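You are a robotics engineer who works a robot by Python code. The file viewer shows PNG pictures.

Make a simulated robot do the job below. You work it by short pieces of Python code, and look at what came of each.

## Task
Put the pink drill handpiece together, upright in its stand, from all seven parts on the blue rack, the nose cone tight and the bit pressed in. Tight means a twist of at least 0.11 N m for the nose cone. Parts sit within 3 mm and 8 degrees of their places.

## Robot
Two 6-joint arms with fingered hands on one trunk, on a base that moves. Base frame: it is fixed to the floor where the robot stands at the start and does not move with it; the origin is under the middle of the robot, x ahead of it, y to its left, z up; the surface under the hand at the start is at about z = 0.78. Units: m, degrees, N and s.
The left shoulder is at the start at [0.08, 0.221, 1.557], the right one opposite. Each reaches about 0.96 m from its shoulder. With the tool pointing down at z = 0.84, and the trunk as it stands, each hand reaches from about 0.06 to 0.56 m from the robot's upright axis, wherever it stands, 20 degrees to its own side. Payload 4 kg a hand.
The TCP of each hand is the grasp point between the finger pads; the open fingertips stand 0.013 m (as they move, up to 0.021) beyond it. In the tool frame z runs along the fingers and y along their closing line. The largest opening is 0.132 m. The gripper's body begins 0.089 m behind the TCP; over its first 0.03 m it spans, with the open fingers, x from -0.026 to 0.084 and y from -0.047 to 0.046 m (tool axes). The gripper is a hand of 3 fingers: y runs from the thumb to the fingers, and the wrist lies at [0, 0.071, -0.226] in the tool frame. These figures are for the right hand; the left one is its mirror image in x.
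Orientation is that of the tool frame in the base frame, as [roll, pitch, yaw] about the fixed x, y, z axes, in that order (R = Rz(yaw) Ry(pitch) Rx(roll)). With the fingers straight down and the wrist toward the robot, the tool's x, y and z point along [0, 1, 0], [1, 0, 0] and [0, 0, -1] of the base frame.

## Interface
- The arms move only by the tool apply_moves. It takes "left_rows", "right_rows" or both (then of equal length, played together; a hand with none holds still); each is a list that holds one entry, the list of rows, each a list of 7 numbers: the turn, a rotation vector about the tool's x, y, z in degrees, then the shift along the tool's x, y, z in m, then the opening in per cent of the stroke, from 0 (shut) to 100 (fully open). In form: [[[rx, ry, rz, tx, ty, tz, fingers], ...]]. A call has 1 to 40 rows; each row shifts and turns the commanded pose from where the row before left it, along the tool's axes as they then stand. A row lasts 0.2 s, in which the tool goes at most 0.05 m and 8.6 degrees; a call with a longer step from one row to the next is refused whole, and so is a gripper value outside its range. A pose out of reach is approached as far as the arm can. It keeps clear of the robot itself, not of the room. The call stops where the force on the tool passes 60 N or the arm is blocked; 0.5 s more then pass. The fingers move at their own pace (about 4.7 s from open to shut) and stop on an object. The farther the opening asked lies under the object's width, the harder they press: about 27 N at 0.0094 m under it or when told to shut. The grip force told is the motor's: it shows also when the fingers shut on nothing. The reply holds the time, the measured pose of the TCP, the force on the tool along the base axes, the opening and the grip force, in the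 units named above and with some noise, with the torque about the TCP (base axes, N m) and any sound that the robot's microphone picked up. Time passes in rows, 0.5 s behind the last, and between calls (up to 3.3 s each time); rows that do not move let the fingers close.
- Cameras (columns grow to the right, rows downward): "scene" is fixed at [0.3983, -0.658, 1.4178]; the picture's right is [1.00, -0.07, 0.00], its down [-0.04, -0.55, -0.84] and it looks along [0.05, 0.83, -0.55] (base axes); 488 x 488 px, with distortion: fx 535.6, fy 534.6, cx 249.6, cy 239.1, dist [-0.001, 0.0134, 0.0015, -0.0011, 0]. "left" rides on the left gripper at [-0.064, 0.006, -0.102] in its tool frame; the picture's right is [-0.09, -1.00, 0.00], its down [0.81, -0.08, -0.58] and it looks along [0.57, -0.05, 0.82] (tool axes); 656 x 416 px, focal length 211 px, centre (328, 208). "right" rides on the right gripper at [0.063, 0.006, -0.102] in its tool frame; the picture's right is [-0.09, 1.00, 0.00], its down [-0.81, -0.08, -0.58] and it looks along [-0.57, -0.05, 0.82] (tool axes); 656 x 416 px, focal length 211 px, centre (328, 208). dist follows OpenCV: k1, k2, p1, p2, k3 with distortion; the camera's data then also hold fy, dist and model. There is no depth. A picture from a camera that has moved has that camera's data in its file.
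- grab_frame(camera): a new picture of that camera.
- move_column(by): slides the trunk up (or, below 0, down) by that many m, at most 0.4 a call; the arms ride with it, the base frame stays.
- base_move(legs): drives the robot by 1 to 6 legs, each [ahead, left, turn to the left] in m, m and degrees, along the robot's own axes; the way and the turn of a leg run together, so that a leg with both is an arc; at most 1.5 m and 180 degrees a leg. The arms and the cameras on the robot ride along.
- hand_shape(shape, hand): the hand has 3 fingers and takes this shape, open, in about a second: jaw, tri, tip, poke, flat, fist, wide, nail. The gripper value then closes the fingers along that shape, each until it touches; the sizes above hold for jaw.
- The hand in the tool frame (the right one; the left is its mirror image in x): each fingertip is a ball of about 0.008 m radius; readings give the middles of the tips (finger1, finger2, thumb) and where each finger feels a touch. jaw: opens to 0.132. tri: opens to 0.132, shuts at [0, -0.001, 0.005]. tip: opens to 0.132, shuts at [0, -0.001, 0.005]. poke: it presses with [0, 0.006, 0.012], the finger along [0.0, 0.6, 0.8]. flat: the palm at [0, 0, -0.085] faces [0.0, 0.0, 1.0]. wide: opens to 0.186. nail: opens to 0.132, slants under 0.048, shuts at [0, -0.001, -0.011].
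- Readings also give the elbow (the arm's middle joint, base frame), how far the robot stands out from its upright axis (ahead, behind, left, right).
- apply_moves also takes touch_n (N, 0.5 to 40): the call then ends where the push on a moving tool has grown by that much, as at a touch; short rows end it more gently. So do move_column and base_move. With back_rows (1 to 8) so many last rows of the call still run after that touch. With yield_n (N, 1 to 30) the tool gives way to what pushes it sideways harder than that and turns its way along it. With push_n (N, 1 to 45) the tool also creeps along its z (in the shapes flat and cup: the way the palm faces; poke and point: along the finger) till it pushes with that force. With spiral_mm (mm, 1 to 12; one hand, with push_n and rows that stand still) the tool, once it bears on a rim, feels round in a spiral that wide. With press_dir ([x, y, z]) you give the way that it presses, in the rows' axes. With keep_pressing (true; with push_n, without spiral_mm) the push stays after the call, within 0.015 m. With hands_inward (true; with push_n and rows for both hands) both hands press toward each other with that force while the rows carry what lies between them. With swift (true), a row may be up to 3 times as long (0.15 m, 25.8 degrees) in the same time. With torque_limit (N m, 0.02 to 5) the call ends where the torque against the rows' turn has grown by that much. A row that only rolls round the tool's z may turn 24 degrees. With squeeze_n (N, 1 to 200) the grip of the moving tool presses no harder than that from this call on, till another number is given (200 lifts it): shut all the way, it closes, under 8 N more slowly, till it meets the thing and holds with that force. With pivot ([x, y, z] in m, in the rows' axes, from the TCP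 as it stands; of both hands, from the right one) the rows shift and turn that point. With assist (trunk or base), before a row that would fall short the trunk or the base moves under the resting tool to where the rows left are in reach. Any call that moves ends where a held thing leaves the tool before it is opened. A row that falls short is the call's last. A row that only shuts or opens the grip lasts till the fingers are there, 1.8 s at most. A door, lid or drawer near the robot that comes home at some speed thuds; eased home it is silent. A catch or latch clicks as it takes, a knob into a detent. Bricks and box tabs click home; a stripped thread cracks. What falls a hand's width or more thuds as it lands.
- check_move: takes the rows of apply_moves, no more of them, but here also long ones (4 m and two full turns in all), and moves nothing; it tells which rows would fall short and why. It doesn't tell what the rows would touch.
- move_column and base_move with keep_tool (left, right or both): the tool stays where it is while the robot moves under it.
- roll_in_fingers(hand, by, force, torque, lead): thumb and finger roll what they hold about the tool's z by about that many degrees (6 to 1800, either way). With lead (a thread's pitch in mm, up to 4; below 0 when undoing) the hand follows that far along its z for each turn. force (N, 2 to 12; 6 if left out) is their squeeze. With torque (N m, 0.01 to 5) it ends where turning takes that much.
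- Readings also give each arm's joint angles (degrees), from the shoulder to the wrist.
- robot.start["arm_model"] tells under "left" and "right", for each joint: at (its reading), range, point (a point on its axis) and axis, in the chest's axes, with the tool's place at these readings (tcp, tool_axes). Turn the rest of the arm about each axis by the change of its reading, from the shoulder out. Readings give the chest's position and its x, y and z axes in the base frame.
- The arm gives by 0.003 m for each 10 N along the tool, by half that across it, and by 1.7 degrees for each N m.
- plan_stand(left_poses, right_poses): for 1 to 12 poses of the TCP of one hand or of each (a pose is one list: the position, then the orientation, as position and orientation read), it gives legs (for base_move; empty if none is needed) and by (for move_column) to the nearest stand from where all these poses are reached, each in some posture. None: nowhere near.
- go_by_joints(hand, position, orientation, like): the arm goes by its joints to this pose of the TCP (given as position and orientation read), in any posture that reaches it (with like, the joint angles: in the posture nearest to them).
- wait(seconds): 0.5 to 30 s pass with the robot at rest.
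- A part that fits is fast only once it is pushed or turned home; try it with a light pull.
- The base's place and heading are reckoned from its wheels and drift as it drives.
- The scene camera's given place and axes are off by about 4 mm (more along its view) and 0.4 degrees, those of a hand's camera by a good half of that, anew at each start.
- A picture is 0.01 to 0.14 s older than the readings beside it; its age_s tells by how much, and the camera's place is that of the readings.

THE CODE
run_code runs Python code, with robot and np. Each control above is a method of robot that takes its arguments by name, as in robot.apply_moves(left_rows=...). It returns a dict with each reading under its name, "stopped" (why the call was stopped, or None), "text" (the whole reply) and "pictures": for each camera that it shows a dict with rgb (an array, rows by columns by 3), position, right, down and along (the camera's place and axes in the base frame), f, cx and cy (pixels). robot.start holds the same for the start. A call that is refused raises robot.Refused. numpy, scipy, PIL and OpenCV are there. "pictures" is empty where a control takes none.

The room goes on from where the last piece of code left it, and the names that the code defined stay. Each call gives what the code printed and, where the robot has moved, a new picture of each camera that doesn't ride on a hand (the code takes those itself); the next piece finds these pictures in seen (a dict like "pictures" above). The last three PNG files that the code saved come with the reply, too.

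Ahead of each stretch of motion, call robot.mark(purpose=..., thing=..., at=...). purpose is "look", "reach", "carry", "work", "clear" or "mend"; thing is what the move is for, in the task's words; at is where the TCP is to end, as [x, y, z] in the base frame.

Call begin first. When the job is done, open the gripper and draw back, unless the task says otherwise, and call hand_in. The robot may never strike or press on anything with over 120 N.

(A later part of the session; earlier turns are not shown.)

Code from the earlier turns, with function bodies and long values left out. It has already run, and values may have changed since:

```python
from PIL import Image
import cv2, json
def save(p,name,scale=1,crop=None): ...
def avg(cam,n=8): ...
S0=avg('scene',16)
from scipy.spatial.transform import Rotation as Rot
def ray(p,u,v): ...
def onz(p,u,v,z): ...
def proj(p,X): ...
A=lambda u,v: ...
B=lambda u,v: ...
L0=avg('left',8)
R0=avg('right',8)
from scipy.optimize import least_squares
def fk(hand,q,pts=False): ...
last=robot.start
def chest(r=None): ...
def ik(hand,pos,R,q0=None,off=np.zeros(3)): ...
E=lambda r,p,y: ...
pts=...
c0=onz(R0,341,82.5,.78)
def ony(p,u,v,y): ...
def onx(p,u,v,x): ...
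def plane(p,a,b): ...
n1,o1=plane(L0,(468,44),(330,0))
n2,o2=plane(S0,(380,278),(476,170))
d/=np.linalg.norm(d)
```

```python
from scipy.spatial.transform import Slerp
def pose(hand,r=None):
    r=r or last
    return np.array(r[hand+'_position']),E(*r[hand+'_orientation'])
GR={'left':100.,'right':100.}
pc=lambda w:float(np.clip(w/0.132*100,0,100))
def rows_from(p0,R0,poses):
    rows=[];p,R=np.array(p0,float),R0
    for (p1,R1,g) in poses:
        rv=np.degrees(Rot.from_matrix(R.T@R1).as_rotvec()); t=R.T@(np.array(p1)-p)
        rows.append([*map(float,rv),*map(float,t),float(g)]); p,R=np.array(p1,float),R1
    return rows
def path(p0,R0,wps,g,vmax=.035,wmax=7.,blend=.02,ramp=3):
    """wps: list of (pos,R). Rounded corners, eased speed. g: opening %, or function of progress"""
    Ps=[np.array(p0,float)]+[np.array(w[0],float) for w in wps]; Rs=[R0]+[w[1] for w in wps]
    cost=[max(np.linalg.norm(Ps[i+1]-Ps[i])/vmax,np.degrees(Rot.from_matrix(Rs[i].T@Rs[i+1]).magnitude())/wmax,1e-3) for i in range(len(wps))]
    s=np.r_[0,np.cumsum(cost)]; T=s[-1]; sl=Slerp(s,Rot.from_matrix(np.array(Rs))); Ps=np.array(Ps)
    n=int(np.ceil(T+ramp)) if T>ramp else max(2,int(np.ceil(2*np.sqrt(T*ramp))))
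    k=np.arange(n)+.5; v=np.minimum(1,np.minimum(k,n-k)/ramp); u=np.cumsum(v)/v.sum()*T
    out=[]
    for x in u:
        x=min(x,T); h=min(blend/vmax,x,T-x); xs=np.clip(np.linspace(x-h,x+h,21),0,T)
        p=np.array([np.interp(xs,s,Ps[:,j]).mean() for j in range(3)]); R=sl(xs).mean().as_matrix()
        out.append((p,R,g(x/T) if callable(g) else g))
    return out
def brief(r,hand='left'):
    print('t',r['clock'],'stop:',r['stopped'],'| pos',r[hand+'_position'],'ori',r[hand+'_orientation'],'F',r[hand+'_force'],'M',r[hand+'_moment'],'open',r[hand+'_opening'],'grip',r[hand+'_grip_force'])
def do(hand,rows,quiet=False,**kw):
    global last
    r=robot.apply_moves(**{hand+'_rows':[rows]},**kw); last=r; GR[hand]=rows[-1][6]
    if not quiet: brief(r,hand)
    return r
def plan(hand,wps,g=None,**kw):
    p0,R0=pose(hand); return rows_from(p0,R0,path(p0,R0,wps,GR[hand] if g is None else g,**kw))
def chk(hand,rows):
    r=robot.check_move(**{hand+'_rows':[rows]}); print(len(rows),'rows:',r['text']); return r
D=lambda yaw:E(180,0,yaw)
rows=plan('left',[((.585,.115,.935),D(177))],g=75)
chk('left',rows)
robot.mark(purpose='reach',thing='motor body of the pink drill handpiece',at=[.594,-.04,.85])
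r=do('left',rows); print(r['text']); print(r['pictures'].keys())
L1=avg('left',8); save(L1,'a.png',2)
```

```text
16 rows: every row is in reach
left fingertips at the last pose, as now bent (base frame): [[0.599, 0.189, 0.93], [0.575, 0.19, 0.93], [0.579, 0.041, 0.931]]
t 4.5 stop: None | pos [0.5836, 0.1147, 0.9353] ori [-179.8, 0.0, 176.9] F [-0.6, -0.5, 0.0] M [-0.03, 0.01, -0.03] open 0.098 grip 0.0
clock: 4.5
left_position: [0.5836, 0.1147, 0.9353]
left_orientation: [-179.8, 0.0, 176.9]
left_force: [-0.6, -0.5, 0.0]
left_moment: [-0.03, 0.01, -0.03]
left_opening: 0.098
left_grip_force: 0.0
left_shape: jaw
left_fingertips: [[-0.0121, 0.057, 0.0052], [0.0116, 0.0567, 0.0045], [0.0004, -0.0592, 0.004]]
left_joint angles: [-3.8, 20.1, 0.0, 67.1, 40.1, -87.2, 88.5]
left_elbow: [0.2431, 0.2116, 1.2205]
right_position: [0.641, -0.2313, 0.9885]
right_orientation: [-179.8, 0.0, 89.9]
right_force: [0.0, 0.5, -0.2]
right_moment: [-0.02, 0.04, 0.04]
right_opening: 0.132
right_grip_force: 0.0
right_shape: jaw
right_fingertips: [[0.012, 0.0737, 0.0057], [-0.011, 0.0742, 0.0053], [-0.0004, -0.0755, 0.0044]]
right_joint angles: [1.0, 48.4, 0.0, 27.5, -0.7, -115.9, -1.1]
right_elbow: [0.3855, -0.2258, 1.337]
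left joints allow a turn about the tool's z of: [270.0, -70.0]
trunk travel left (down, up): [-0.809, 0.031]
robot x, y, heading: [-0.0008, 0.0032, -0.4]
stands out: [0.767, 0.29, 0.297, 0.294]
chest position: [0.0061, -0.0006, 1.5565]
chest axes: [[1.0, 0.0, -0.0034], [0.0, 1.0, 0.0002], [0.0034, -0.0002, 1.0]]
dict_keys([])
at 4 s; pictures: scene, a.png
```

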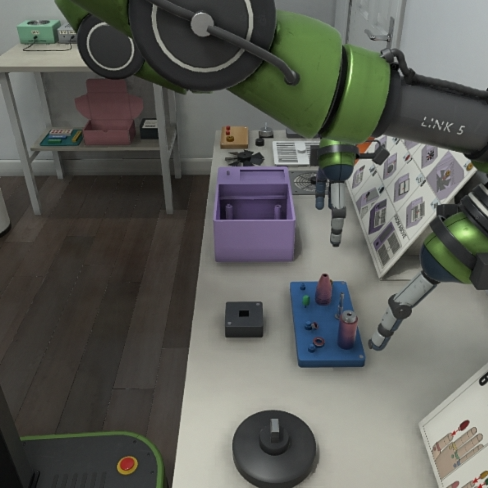

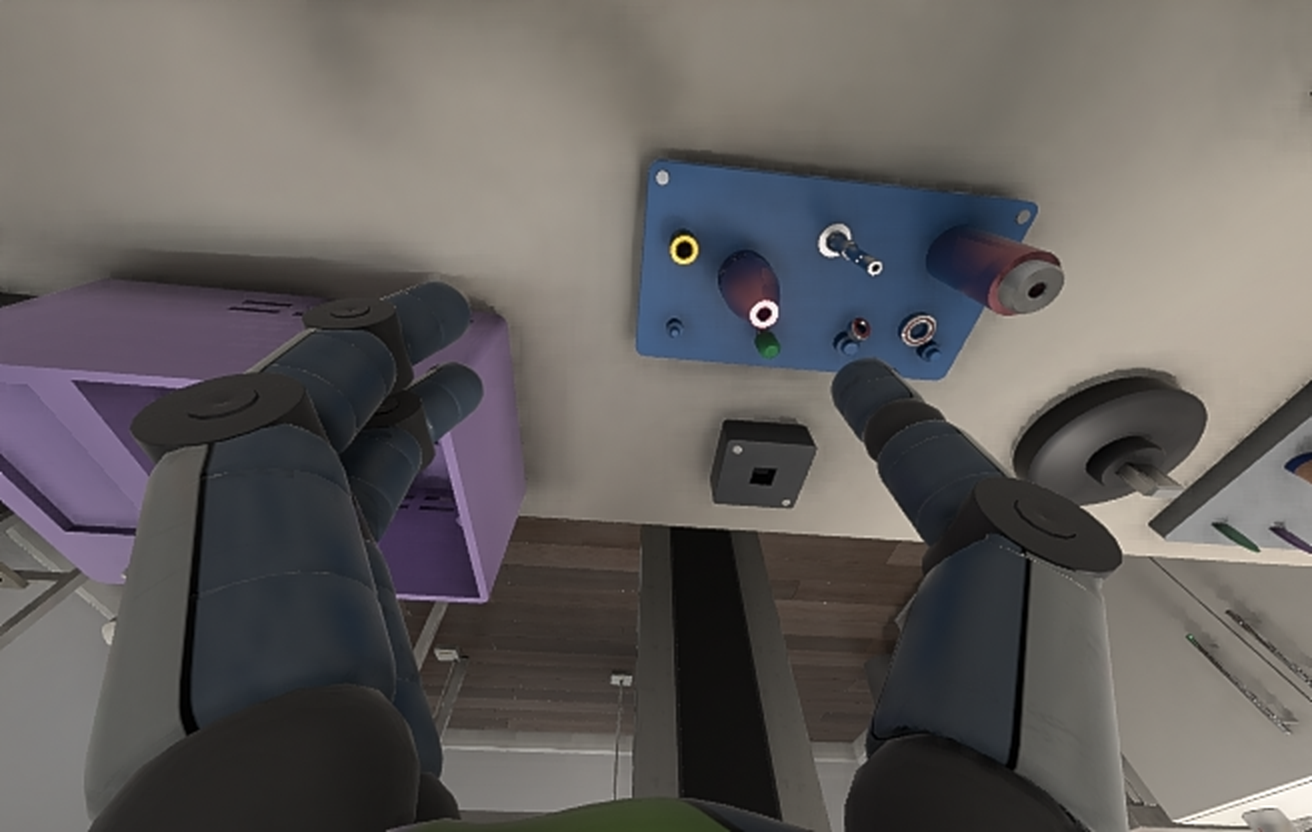

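```python
L1['pose']=pose('left'); L0['pose']=pose('left',robot.start); R0['pose']=pose('right',robot.start)
save(L1,'a.png',7,(312,70,540,200))
print({k:v for k,v in L1.items() if k not in('rgb','frames')})
```

```text
{'position': array([0.6465, 0.1187, 1.038 ]), 'right': array([ 0.0392, -0.9993,  0.0013]), 'down': array([-0.8189, -0.0314,  0.573 ]), 'along': array([-0.5725, -0.0235, -0.8196]), 'f': 210.8, 'cx': 328.0, 'cy': 208.0, 'age_s': 0.12, 'pose': (array([0.5836, 0.1147, 0.9353]), array([[-0.9985,  0.0541, -0.0002],
       [ 0.0541,  0.9985, -0.0035],
       [-0.    , -0.0035, -1.    ]]))}
at 4 s; pictures: a.png
```

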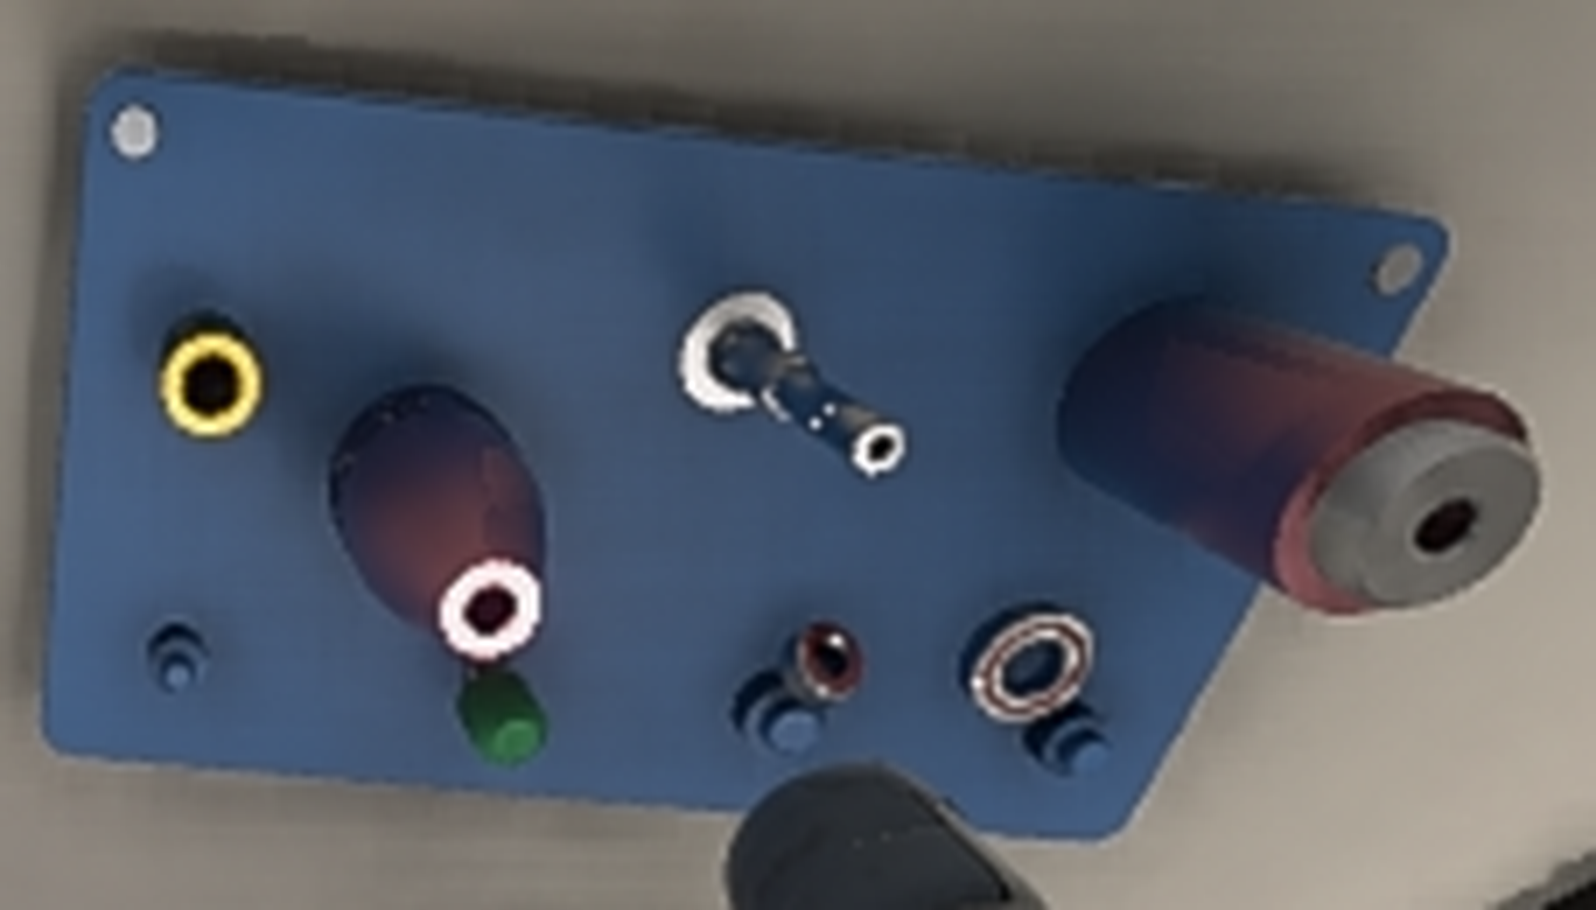

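```python
def tri(obs):
    M=np.zeros((3,3)); b=np.zeros(3); rs=[]
    for p,uv in obs:
        o,d=ray(p,*uv); Q=np.eye(3)-np.outer(d,d); M+=Q; b+=Q@o; rs.append((o,Q))
    X=np.linalg.solve(M,b); return X,np.round([np.linalg.norm(Q@(X-o))*1000 for o,Q in rs],1)
C=lambda u,v:(312+u/7,70+v/7)
for n,a,c in [('dot1',(608,205),(134,131)),('dot2',(775,869),(1396,269)),('bodytop',(668,487),(1445,525)),('spindletop',(603,298),(879,447)),('conetop',(450,137),(491,609)),('bittop',(283,325),(515,738)),('big',(395,730),(1032,666)),('small',(358,592),(825,662)),('peg2top',(300,563),(794,732)),('peg3top',(328,765),(1089,752))]:
    print(n,*tri([(S0,A(*a)),(L1,C(*c))]))
print('dot1 L0L1',*tri([(L0,(540+307/8,131/8)),(L1,C(134,131))]))
print('sd1',*tri([(S0,B(479,191)),(L1,(737.5/2,449.5/2))]))
print('sd2',*tri([(S0,B(195,380)),(L1,(786/2,503/2))]))
print('hole',*tri([(S0,B(341,286)),(L1,(763/2,476/2))]))
```

```text
dot1 [0.6231 0.1149 0.8035] [1.2 1.2]
dot2 [ 0.6129 -0.0707  0.8027] [0.9 0.9]
bodytop [ 0.5944 -0.041   0.8653] [1.1 1.1]
spindletop [0.5978 0.0234 0.8544] [1.2 1.2]
conetop [0.5771 0.0681 0.8586] [1.2 1.2]
bittop [0.5442 0.0515 0.8275] [1.3 1.3]
big [ 0.5515 -0.0384  0.808 ] [1.2 1.2]
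small [ 0.5509 -0.0032  0.8087] [1.4 1.4]
peg2top [0.5403 0.0004 0.8132] [1.3 1.3]
peg3top [ 0.5377 -0.0511  0.8124] [1.8 1.8]
dot1 L0L1 [0.6295 0.1163 0.8666] [1. 1.]
sd1 [0.4604 0.0548 0.8111] [1.2 1.2]
sd2 [0.4093 0.0096 0.8114] [1. 1.]
hole [0.4352 0.0322 0.8104] [1.4 1.4]
at 4 s; pictures: none, as the robot has not moved
```

```python
def shot(hand='left',n=8):
    q=avg(hand,n); q['pose']=pose(hand); del q['frames']; return q
rows=plan('left',[((.588,.035,.898),D(177))],g=58)
r=do('left',rows)
L2=shot(); save(L2,'a.png',2); save(L2,'b.png',6,(215,60,485,235))
```

```text
t 6.1 stop: None | pos [0.588, 0.0371, 0.8985] ori [179.9, -0.2, 177.4] F [0.3, 0.2, -0.4] M [0.01, -0.05, -0.02] open 0.0762 grip 0.0
at 6 s; pictures: scene, a.png, b.png
```

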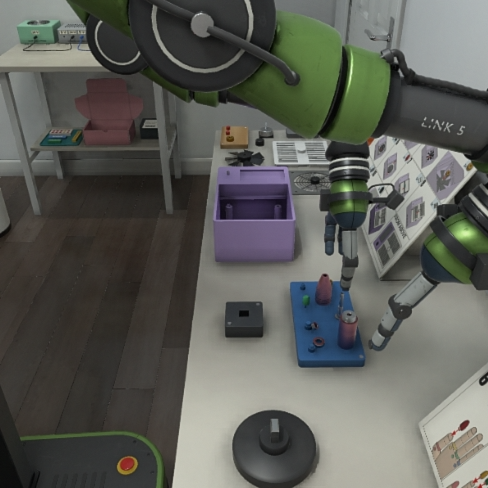

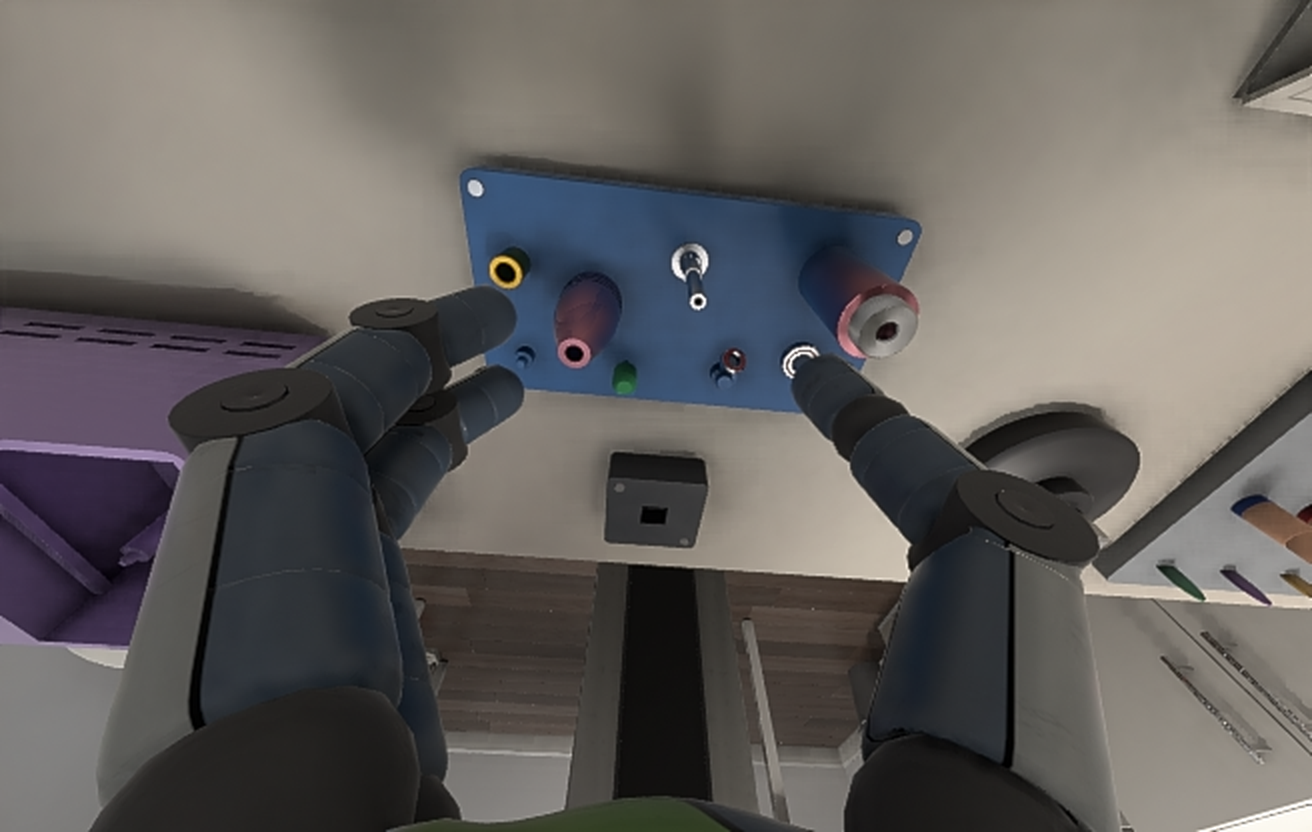

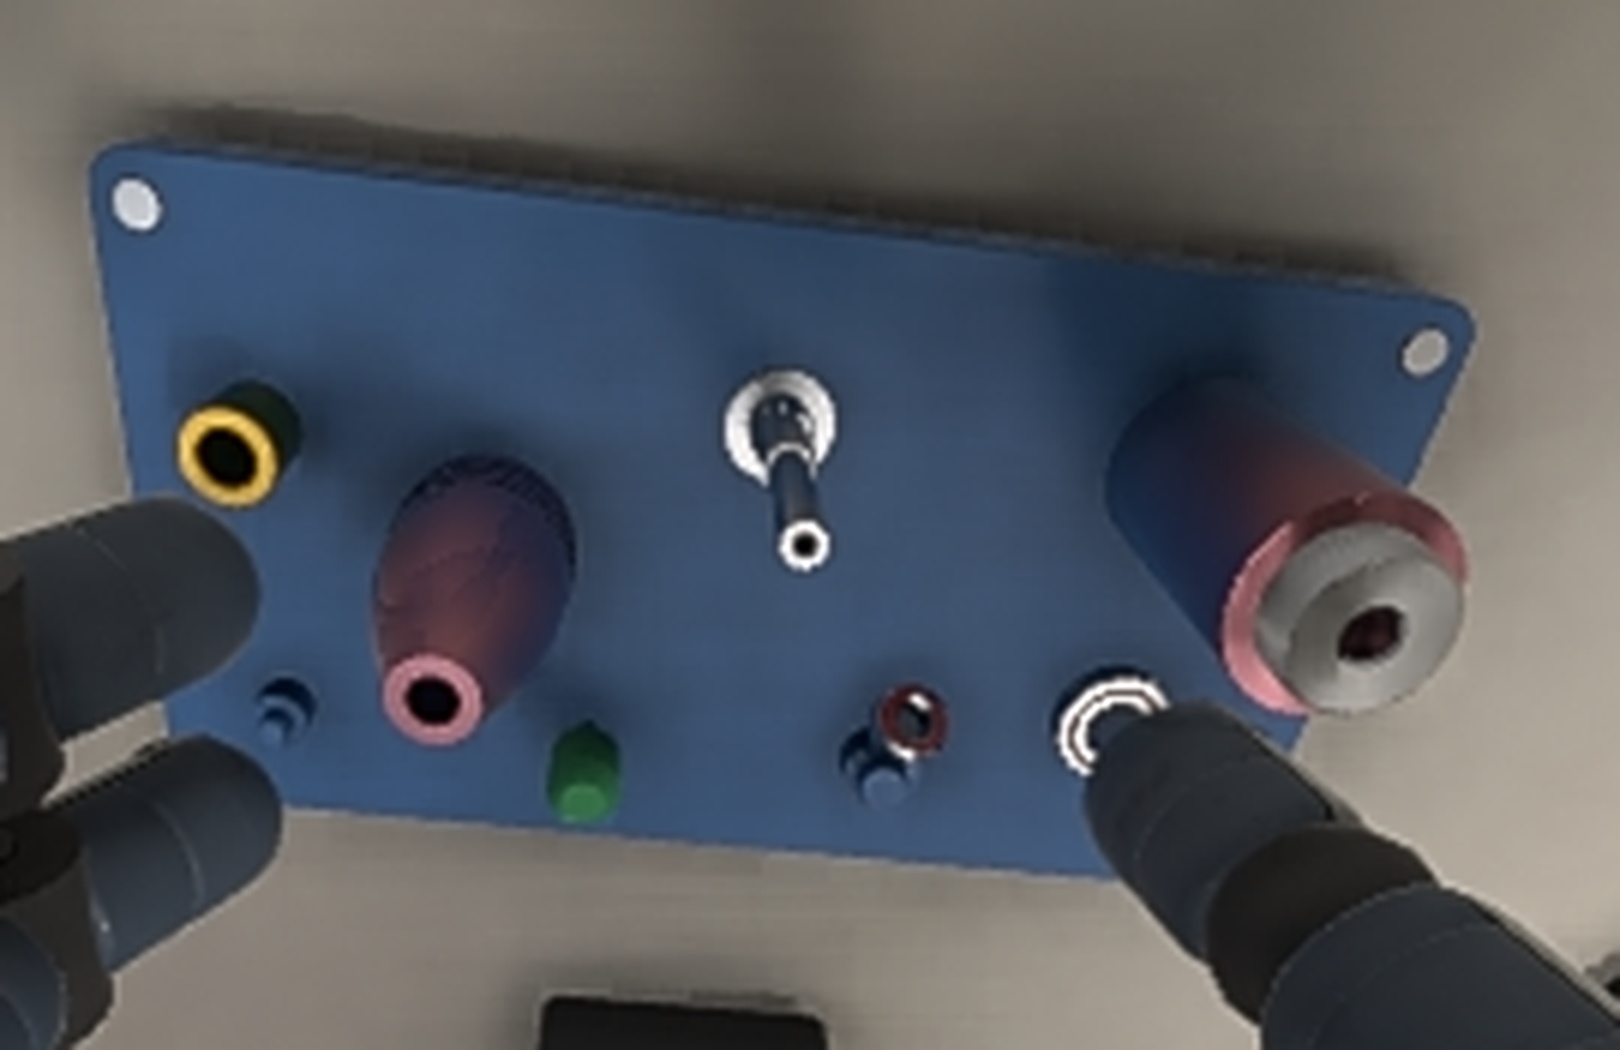

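```python
print(last['robot x, y, heading'],last['chest position'],last['chest axes'])
rows=plan('left',[((.594,-.041,.892),D(177))],g=44)
r=do('left',rows)
print(last['robot x, y, heading'],last['chest position'],last['chest axes'],last['left_fingertips'])
L3=shot(); save(L3,'a.png',2); save(L3,'b.png',6,(150,60,420,235))
```

```text
[-0.0008, 0.0032, -0.4] [0.0062, -0.0009, 1.5565] [[1.0, 0.0, -0.0035], [0.0, 1.0, 0.0003], [0.0035, -0.0003, 1.0]]
t 8.1 stop: None | pos [0.5943, -0.0433, 0.8907] ori [180.0, 0.2, 176.8] F [-0.1, 0.4, 0.9] M [0.01, 0.0, 0.05] open 0.0577 grip 0.0
[-0.0008, 0.0032, -0.4] [0.0057, 0.0002, 1.5559] [[1.0, 0.0, -0.0036], [0.0, 1.0, 0.0006], [0.0036, -0.0006, 1.0]] [[-0.0124, 0.0373, 0.0047], [0.0121, 0.0362, 0.0052], [-0.0002, -0.0383, 0.004]]
at 8 s; pictures: scene, a.png, b.png
```

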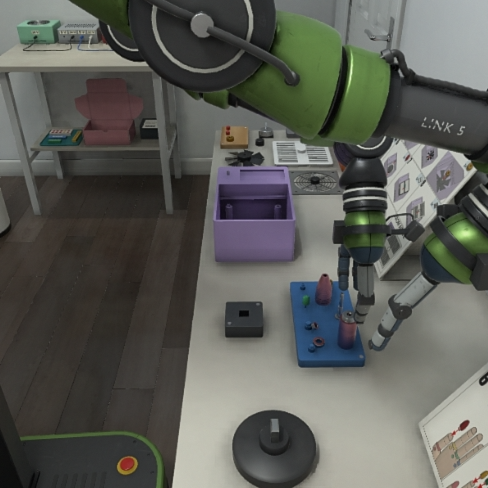

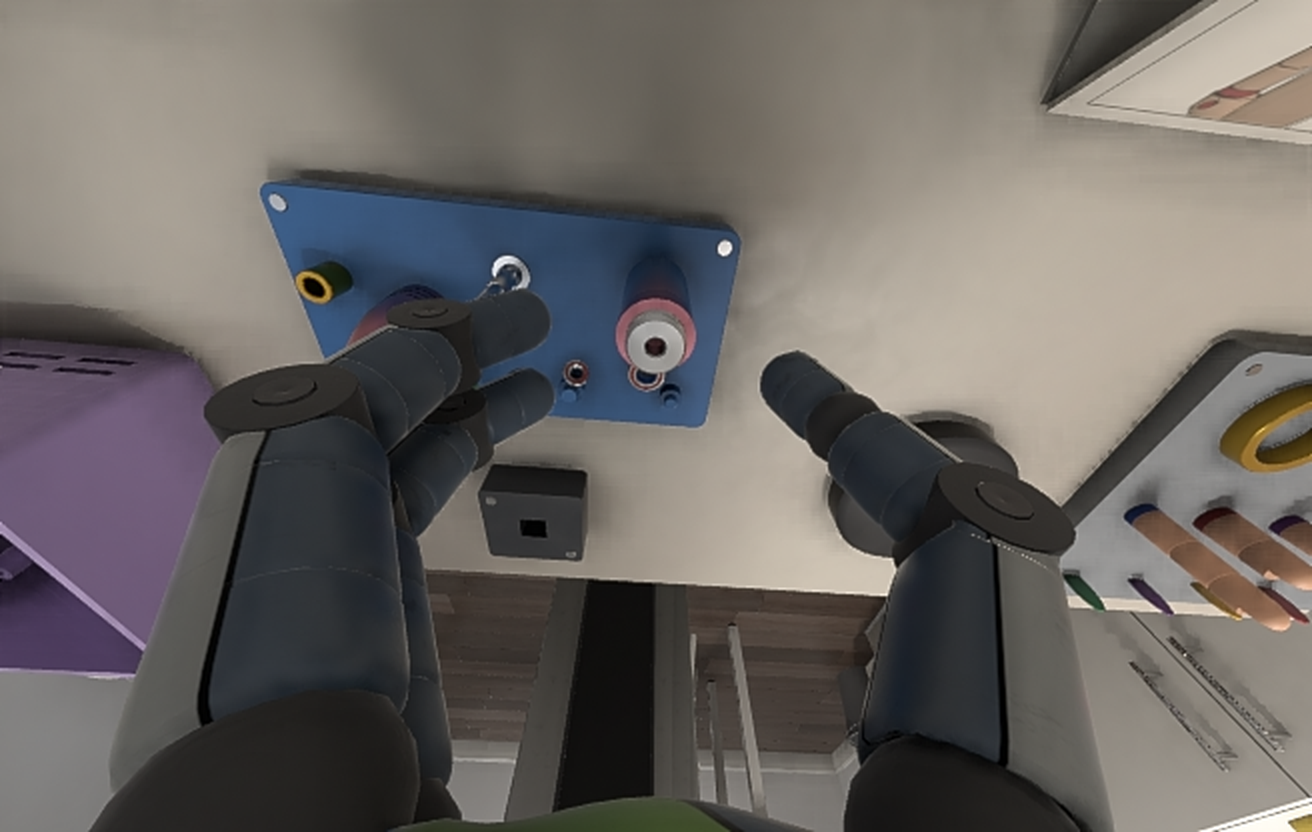

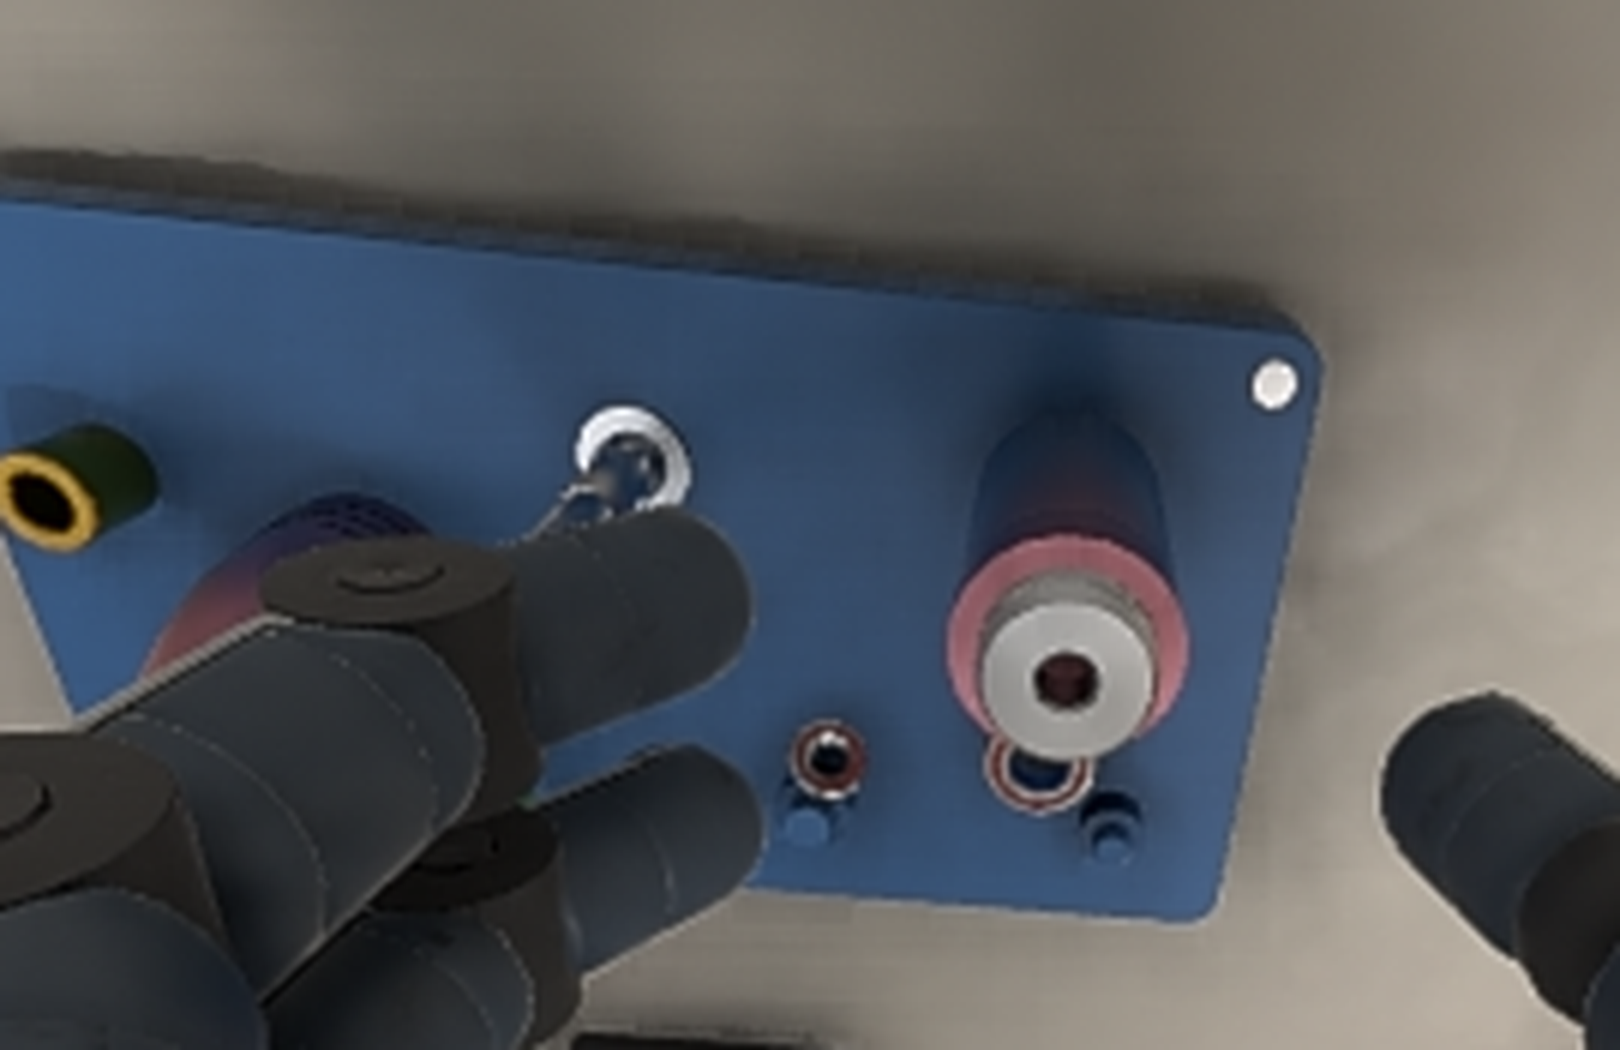

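```python
from scipy.ndimage import map_coordinates, gaussian_filter1d
def camR(p): 
    M=np.array([p['right'],p['down'],p['along']],float).T; u,_,vt=np.linalg.svd(M); return u@vt
for q in (L0,L1,L2,L3):
    p,R=q['pose']; print(R.T@(q['position']-p), Rot.from_matrix(R.T@camR(q)).as_euler('xyz',degrees=True))
F2=lambda u,v:(215+u/6-.5,60+v/6-.5); F3=lambda u,v:(150+u/6-.5,60+v/6-.5); F1=lambda u,v:(312+u/7-.5,70+v/7-.5)
obs={'dot1':[(L1,F1(134,131)),(L2,F2(136,204)),(L3,(277.5/2-.5,202/2-.5))],
'dot2':[(L1,F1(1396,269)),(L2,F2(1425,353)),(L3,F3(1273,384))],
'body':[(L1,F1(1445,525)),(L2,F2(1371,632)),(L3,F3(1067,681))],
'spin':[(L1,F1(879,447)),(L2,F2(804,545))],
'cone':[(L1,F1(491,609)),(L2,F2(432,699))],
'brass':[(L1,F1(211,384)),(L2,F2(228,456)),(L3,F3(44,501))],
'sd1':[(L1,(737.5/2-.5,449.5/2-.5)),(L2,(619.5/2-.5,488/2-.5)),(L3,(491/2-.5,501.5/2-.5))],
'sd2':[(L1,(786/2-.5,503/2-.5)),(L2,(684/2-.5,541.5/2-.5)),(L3,(571/2-.5,554/2-.5))],
}
for n,o in obs.items(): print(n,*tri(o))
```

```text
[-0.0628  0.0048 -0.102 ] [-35.1084  -0.029  -95.2743]
[-0.0626  0.007  -0.1027] [-34.9408  -0.1256 -95.3465]
[-0.0637  0.0056 -0.1014] [-35.0022  -0.0362 -95.1445]
[-0.0636  0.0074 -0.1023] [-35.0814  -0.1145 -95.2984]
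dot1 [0.6253 0.1149 0.8017] [0.8 0.4 0.5]
dot2 [ 0.6148 -0.0697  0.8036] [0.5 0.3 0.4]
body [ 0.5964 -0.0411  0.8646] [0.7 0.4 0.3]
spin [0.5993 0.0229 0.8528] [0.4 0.4]
cone [0.5786 0.0678 0.8566] [0.6 0.6]
brass [0.5956 0.1027 0.8165] [0.9 0.5 0.5]
sd1 [0.4636 0.0554 0.811 ] [0.8 0.5 0.4]
sd2 [0.4126 0.0107 0.8102] [1.5 0.7 0.8]
at 8 s; pictures: none, as the robot has not moved
```

```python
def samp(img,uv):
    return np.stack([map_coordinates(img[...,c],[uv[...,1]-.5,uv[...,0]-.5],order=1,mode='nearest') for c in range(3)],-1)
def basis(n):
    n=np.array(n,float); n/=np.linalg.norm(n); a=np.array([1.,0,0]) if abs(n[0])<.95 else np.array([0,1.,0])
    a=a-n*(a@n); a/=np.linalg.norm(a); return a,np.cross(n,a),n
def circ(c,r,n=(0,0,1),ang=None):
    a,b,n=basis(n); t=np.radians(np.arange(0,360,7.5) if ang is None else ang)
    return np.array(c)+r*(np.outer(np.cos(t),a)+np.outer(np.sin(t),b))
def edges(p,c,r,n=(0,0,1),w=1.8,ang=None,sign=0):
    uv=proj(p,circ(c,r,n,ang)); t=np.arange(0,360,7.5) if ang is None else np.array(ang)
    tg=proj(p,circ(c,r,n,t+1))-proj(p,circ(c,r,n,t-1)); nn=np.stack([tg[:,1],-tg[:,0]],-1); nn/=np.linalg.norm(nn,axis=1)[:,None]
    out=proj(p,circ(c,r*1.05,n,ang))-uv; nn*=np.sign((out*nn).sum(1))[:,None]
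    s=np.arange(-w-1,w+1.01,.1); prof=samp(p['rgb'].astype(float),uv[:,None]+s[None,:,None]*nn[:,None])
    g=gaussian_filter1d(prof,5,axis=1,order=1)
    m=np.linalg.norm(g,axis=2) if sign==0 else sign*g.sum(2)
    m[:,np.abs(s)>w]=-1e9; k=m.argmax(1)
    return uv+s[k][:,None]*nn, m.max(1)
def onplane(p,uvs,c,n):
    out=[]
    for u,v in uvs:
        o,d=ray(p,u,v); out.append(o+d*((np.array(c)-o)@n)/(d@n))
    return np.array(out)
def fitcirc(p,c,r,n=(0,0,1),w=1.8,ang=None,sign=0,fixr=False,it=3):
    a,b,n=basis(n); c=np.array(c,float)
    for i in range(it):
        e,m=edges(p,c,r,n,w if i==0 else min(w,1.2),ang,sign); X=onplane(p,e,c,n)-c; xy=np.stack([X@a,X@b],-1)*1000
        wt=np.sqrt(np.clip(m/np.median(m),0,1.5))
        s=least_squares(lambda x:np.r_[wt*(np.linalg.norm(xy-x[:2],axis=1)-x[2]),(x[2]-r*1000)*(100 if fixr else 0)],[0,0,r*1000],loss='soft_l1',f_scale=.2)
        c=c+(a*s.x[0]+b*s.x[1])/1000; r=s.x[2]/1000
    return c,r,np.median(np.abs(s.fun))
def show(p,name,crop,scale,curves=(),pts=(),gain=1.,gamma=1.):
    rgb=np.clip(255*(np.clip(p['rgb']*gain/255,0,1))**gamma,0,255).astype(np.uint8)
    im=np.array(Image.fromarray(rgb).crop(crop).resize((int((crop[2]-crop[0])*scale),int((crop[3]-crop[1])*scale)),Image.BICUBIC))
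    for X in curves:
        uv=(proj(p,X)-np.array(crop[:2]))*scale
        for q in uv: cv2.circle(im,(int(q[0]*16),int(q[1]*16)),16,(0,255,0),-1,cv2.LINE_AA,4)
    for X in pts:
        q=(proj(p,X)-np.array(crop[:2]))*scale; cv2.drawMarker(im,(int(round(q[0])),int(round(q[1]))),(255,255,0),cv2.MARKER_CROSS,12,1)
    if name: Image.fromarray(im).save(name)
    return im
feat={'dot1':[.0035],'dot2':[.0035],'body':[.0095,.0035],'spin':[.003],'cone':[.006,.003],'brass':[.0075,.0045],'sd1':[.003],'sd2':[.003]}
OB=[]
names={id(L1):'L1',id(L2):'L2',id(L3):'L3'}; CAM={'L1':L1,'L2':L2,'L3':L3}
for n,o in obs.items():
    z=tri(o)[0][2]
    for p,uv in o:
        c0=onz(p,uv[0]+.5,uv[1]+.5,z); res=[fitcirc(p,c0,r) for r in feat[n]]
        print(n,names[id(p)],[(np.round(proj(p,c)-np.array(uv)-.5,2),round(r*2000,2),round(e,2)) for c,r,e in res])
        OB.append((n,names[id(p)],np.mean([proj(p,c) for c,r,e in res],0)))
```

```text
dot1 L1 [(array([0.1 , 0.22]), np.float64(5.91), np.float64(0.09))]
dot1 L2 [(array([0.02, 0.16]), np.float64(6.09), np.float64(0.06))]
dot1 L3 [(array([-0.06,  0.3 ]), np.float64(6.05), np.float64(0.08))]
dot2 L1 [(array([0.54, 0.09]), np.float64(6.09), np.float64(0.16))]
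dot2 L2 [(array([ 0.13, -0.06]), np.float64(6.04), np.float64(0.08))]
dot2 L3 [(array([0.29, 0.18]), np.float64(6.15), np.float64(0.07))]
body L1 [(array([0.48, 0.57]), np.float64(19.24), np.float64(0.17)), (array([0.1 , 0.24]), np.float64(6.29), np.float64(0.08))]
body L2 [(array([0.43, 1.14]), np.float64(19.1), np.float64(0.19)), (array([0.07, 0.57]), np.float64(6.95), np.float64(0.16))]
body L3 [(array([-0.05,  0.6 ]), np.float64(19.13), np.float64(0.09)), (array([-0.04,  0.16]), np.float64(7.18), np.float64(0.07))]
spin L1 [(array([0.16, 0.22]), np.float64(2.77), np.float64(0.08))]
spin L2 [(array([-0.4 , -1.05]), np.float64(4.39), np.float64(0.2))]
cone L1 [(array([-0.02,  0.17]), np.float64(12.69), np.float64(0.11)), (array([-0.08,  0.19]), np.float64(6.55), np.float64(0.1))]
cone L2 [(array([0.11, 0.34]), np.float64(12.21), np.float64(0.08)), (array([0.19, 0.39]), np.float64(6.8), np.float64(0.05))]
brass L1 [(array([0.04, 0.27]), np.float64(13.74), np.float64(0.09)), (array([0.01, 0.31]), np.float64(8.63), np.float64(0.1))]
brass L2 [(array([-0.14,  0.37]), np.float64(13.57), np.float64(0.08)), (array([-0.2 ,  0.42]), np.float64(8.68), np.float64(0.08))]
brass L3 [(array([-0.49,  0.34]), np.float64(13.68), np.float64(0.15)), (array([-0.33,  0.38]), np.float64(8.46), np.float64(0.1))]
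sd1 L1 [(array([0.11, 0.11]), np.float64(6.26), np.float64(0.21))]
sd1 L2 [(array([0.05, 0.01]), np.float64(6.62), np.float64(0.25))]
sd1 L3 [(array([-0.05, -0.16]), np.float64(6.27), np.float64(0.12))]
sd2 L1 [(array([ 0.11, -0.2 ]), np.float64(6.11), np.float64(0.16))]
sd2 L2 [(array([0.51, 1.27]), np.float64(10.39), np.float64(0.65))]
sd2 L3 [(array([1.01, 1.42]), np.float64(10.79), np.float64(0.41))]
at 8 s; pictures: none, as the robot has not moved
```

```python
FE={'dot1':[(.003,-1)],'dot2':[(.003,-1)],'body':[(.0035,1)],'spin':[(.0014,1),(.0033,-1)],'cone':[(.0033,1)],'brass':[(.0068,-1),(.0043,1)],'sd1':[(.003,-1)],'sd2':[(.003,-1)]}
def meas(p,n,c0,w=1.8):
    res=[fitcirc(p,c0,r,sign=s,w=w) for r,s in FE[n]]
    return np.mean([proj(p,c) for c,r,e in res],0),[(round(float(r*2000),2),round(float(e),2)) for c,r,e in res]
OB=[]; X={}
for n,o in obs.items():
    X[n]=tri(o)[0]
    for p,uv in o:
        m,i=meas(p,n,onz(p,uv[0]+.5,uv[1]+.5,X[n][2])); OB.append((n,names[id(p)],m,.15))
        if n in('spin','sd2'): print(n,m-uv-.5,i)
CAM['S']=S0; CAM['L0']=L0
m,i=meas(L0,'dot1',onz(L0,540+307/8,131/8,.803)); OB.append(('dot1','L0',m,.2)); print(i)
for n,uv in dict(dot1=A(608,205),dot2=A(775,869),body=A(668,487),spin=A(603,298),cone=A(450,137),sd1=B(479,191),sd2=B(195,380)).items():
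    OB.append((n,'S',np.array(uv),.3))
HE_T=np.array([-0.0635,0.006,-0.102])
def corr(name,he,dp,sc):
    p=CAM[name]; q=dict(p); R=camR(p); t=np.array(p['position'],float)
    if name=='S': e=sc
    else: e=he+dp
    t=t+R@e[:3]/1000; R=R@Rot.from_rotvec(np.radians(e[3:])).as_matrix()
    q.update(position=t,right=R[:,0],down=R[:,1],along=R[:,2]); return q
def BA(extra=None,verbose=True):
    global HE,SC,CC
    cn=[c for c in CAM if c!='S']; pn=list(X)
    def unpack(x):
        he=x[:6]; sc=x[6:12]; dp={c:x[12+6*i:18+6*i] for i,c in enumerate(cn)}; o=12+6*len(cn)
        return he,sc,dp,{n:x[o+3*i:o+3*i+3]/1000 for i,n in enumerate(pn)}
    def f(x):
        he,sc,dp,Y=unpack(x); cc={c:corr(c,he,dp.get(c),sc) for c in CAM}
        r=[(proj(cc[c],Y[n])-uv)/s for n,c,uv,s in OB]
        r+=[he/np.r_[2,2,2.5,.25,.25,.25],sc/np.r_[4,4,7,.4,.4,.4]]+[d/np.r_[.55,.55,.55,.13,.13,.13] for d in dp.values()]
        r+=[[(Y['dot1'][2]-Y['dot2'][2])/.0001,(Y['sd1'][2]-Y['sd2'][2])/.0001]]
        if extra: r+=extra(Y,cc,he)
        return np.concatenate(r)
    s=least_squares(f,np.r_[np.zeros(12+6*len(cn)),np.concatenate([X[n] for n in pn])*1000],loss='soft_l1',f_scale=2)
    HE,SC,dp,Y=unpack(s.x); CC={c:corr(c,HE,dp.get(c),SC) for c in CAM}; X.update(Y)
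    sd=np.sqrt(np.diag(np.linalg.inv(s.jac.T@s.jac)))
    if verbose:
        print('rms',np.sqrt(np.mean(s.fun**2)),'HE',HE,'+-',sd[:6],'\nSC',SC)
        for c in cn[-4:]: print(c,np.round(dp[c],2))
        o=12+6*len(cn)
        for i,n in enumerate(pn): print(n,Y[n],np.round(sd[o+3*i:o+3*i+3],1))
BA()
for a,b in(('dot1','dot2'),('sd1','sd2')):
    d=X[a]-X[b]; print(np.linalg.norm(d),np.degrees(np.arctan2(d[1],d[0])))
print((X['sd1']+X['sd2'])/2)
```

```text
spin [0.1052 0.248 ] [(2.76, 0.08), (5.98, 0.1)]
spin [0.1505 0.083 ] [(2.83, 0.01), (5.84, 0.06)]
sd2 [ 0.1125 -0.2063] [(6.11, 0.15)]
sd2 [0.0812 0.1217] [(6.05, 0.18)]
sd2 [0.0467 0.2937] [(7.06, 0.15)]
[(6.2, 0.08)]
rms 0.5203237038239417 HE [-0.0135  3.8282  5.6339 -0.3366 -0.0333 -0.2175] +- [1.1345 2.3137 2.2053 0.2199 0.1523 0.1615] 
SC [-0.8835  2.1935  3.3784 -0.0603 -0.2067  0.1762]
L1 [ 0.23 -0.44  0.02  0.05 -0.08  0.06]
L2 [-0.44  0.23  0.1  -0.1   0.05 -0.06]
L3 [ 0.33  0.39 -0.12  0.    0.08 -0.04]
L0 [-0.13  0.03  0.18 -0.03 -0.06 -0.01]
dot1 [0.6168 0.1146 0.8002] [1.1 1.1 3.2]
dot2 [ 0.6067 -0.071   0.8002] [1.1 1.3 3.2]
body [ 0.5885 -0.0419  0.8621] [1.2 1.2 3.1]
spin [0.5919 0.0228 0.8516] [1.1 1.2 3.1]
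cone [0.5711 0.0675 0.8556] [1.2 1.1 3.1]
brass [0.5871 0.1023 0.8153] [1.2 1.1 3.2]
sd1 [0.4547 0.0543 0.8095] [1.5 1.4 3.3]
sd2 [0.4041 0.0092 0.8095] [1.7 1.5 3.3]
0.18577724546572474 86.88315744178621
0.06774129092480385 41.77577397592476
[0.4294 0.0318 0.8095]
at 8 s; pictures: none, as the robot has not moved
```

```python
def sphere_sil(p,c,r):
    d=np.array(c)-p['position']; L=np.linalg.norm(d); n=d/L
    return circ(np.array(c)-n*r*r/L,r*np.sqrt(1-r*r/L/L),n)
HE_R=Rot.from_matrix(np.array([q['pose'][1].T@camR(q) for q in (L0,L1,L2,L3)])).mean().as_matrix()
def toolpose(p):
    R=camR(p)@HE_R.T; return p['position']-R@HE_T,R
tp,tR=toolpose(L3); tips=[tp+tR@np.array(t) for t in last['left_fingertips']]
L3['tips']=last['left_fingertips']
a=show(L3,None,(220,120,440,240),6,[sphere_sil(L3,t,.008) for t in tips],tips,gamma=.7)
b=show(CC['L3'],None,(220,120,440,240),6,[sphere_sil(CC['L3'],t,.008) for t in tips],tips,gamma=.7)
Image.fromarray(np.vstack([a,b])).save('a.png')
S3=avg('scene',8)
rp,rR=pose('right'); tips+= [rp+rR@np.array(t) for t in last['right_fingertips']]
show(S3,'b.png',(320,250,410,370),10,[sphere_sil(S3,t,.008) for t in tips],tips,gamma=.7)
for n,c,uv,s in OB:
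    if c in('L0','S'): print(n,c,proj(CC[c],X[n])-uv)
```

```text
dot1 L0 [-0.0146  0.0033]
dot1 S [ 0.0428 -0.0161]
dot2 S [-0.0966 -0.29  ]
body S [0.0671 0.3171]
spin S [ 0.1372 -0.0313]
cone S [-0.0735  0.1085]
sd1 S [-0.0821 -0.1261]
sd2 S [-0.0024  0.0566]
at 8 s; pictures: a.png, b.png
```

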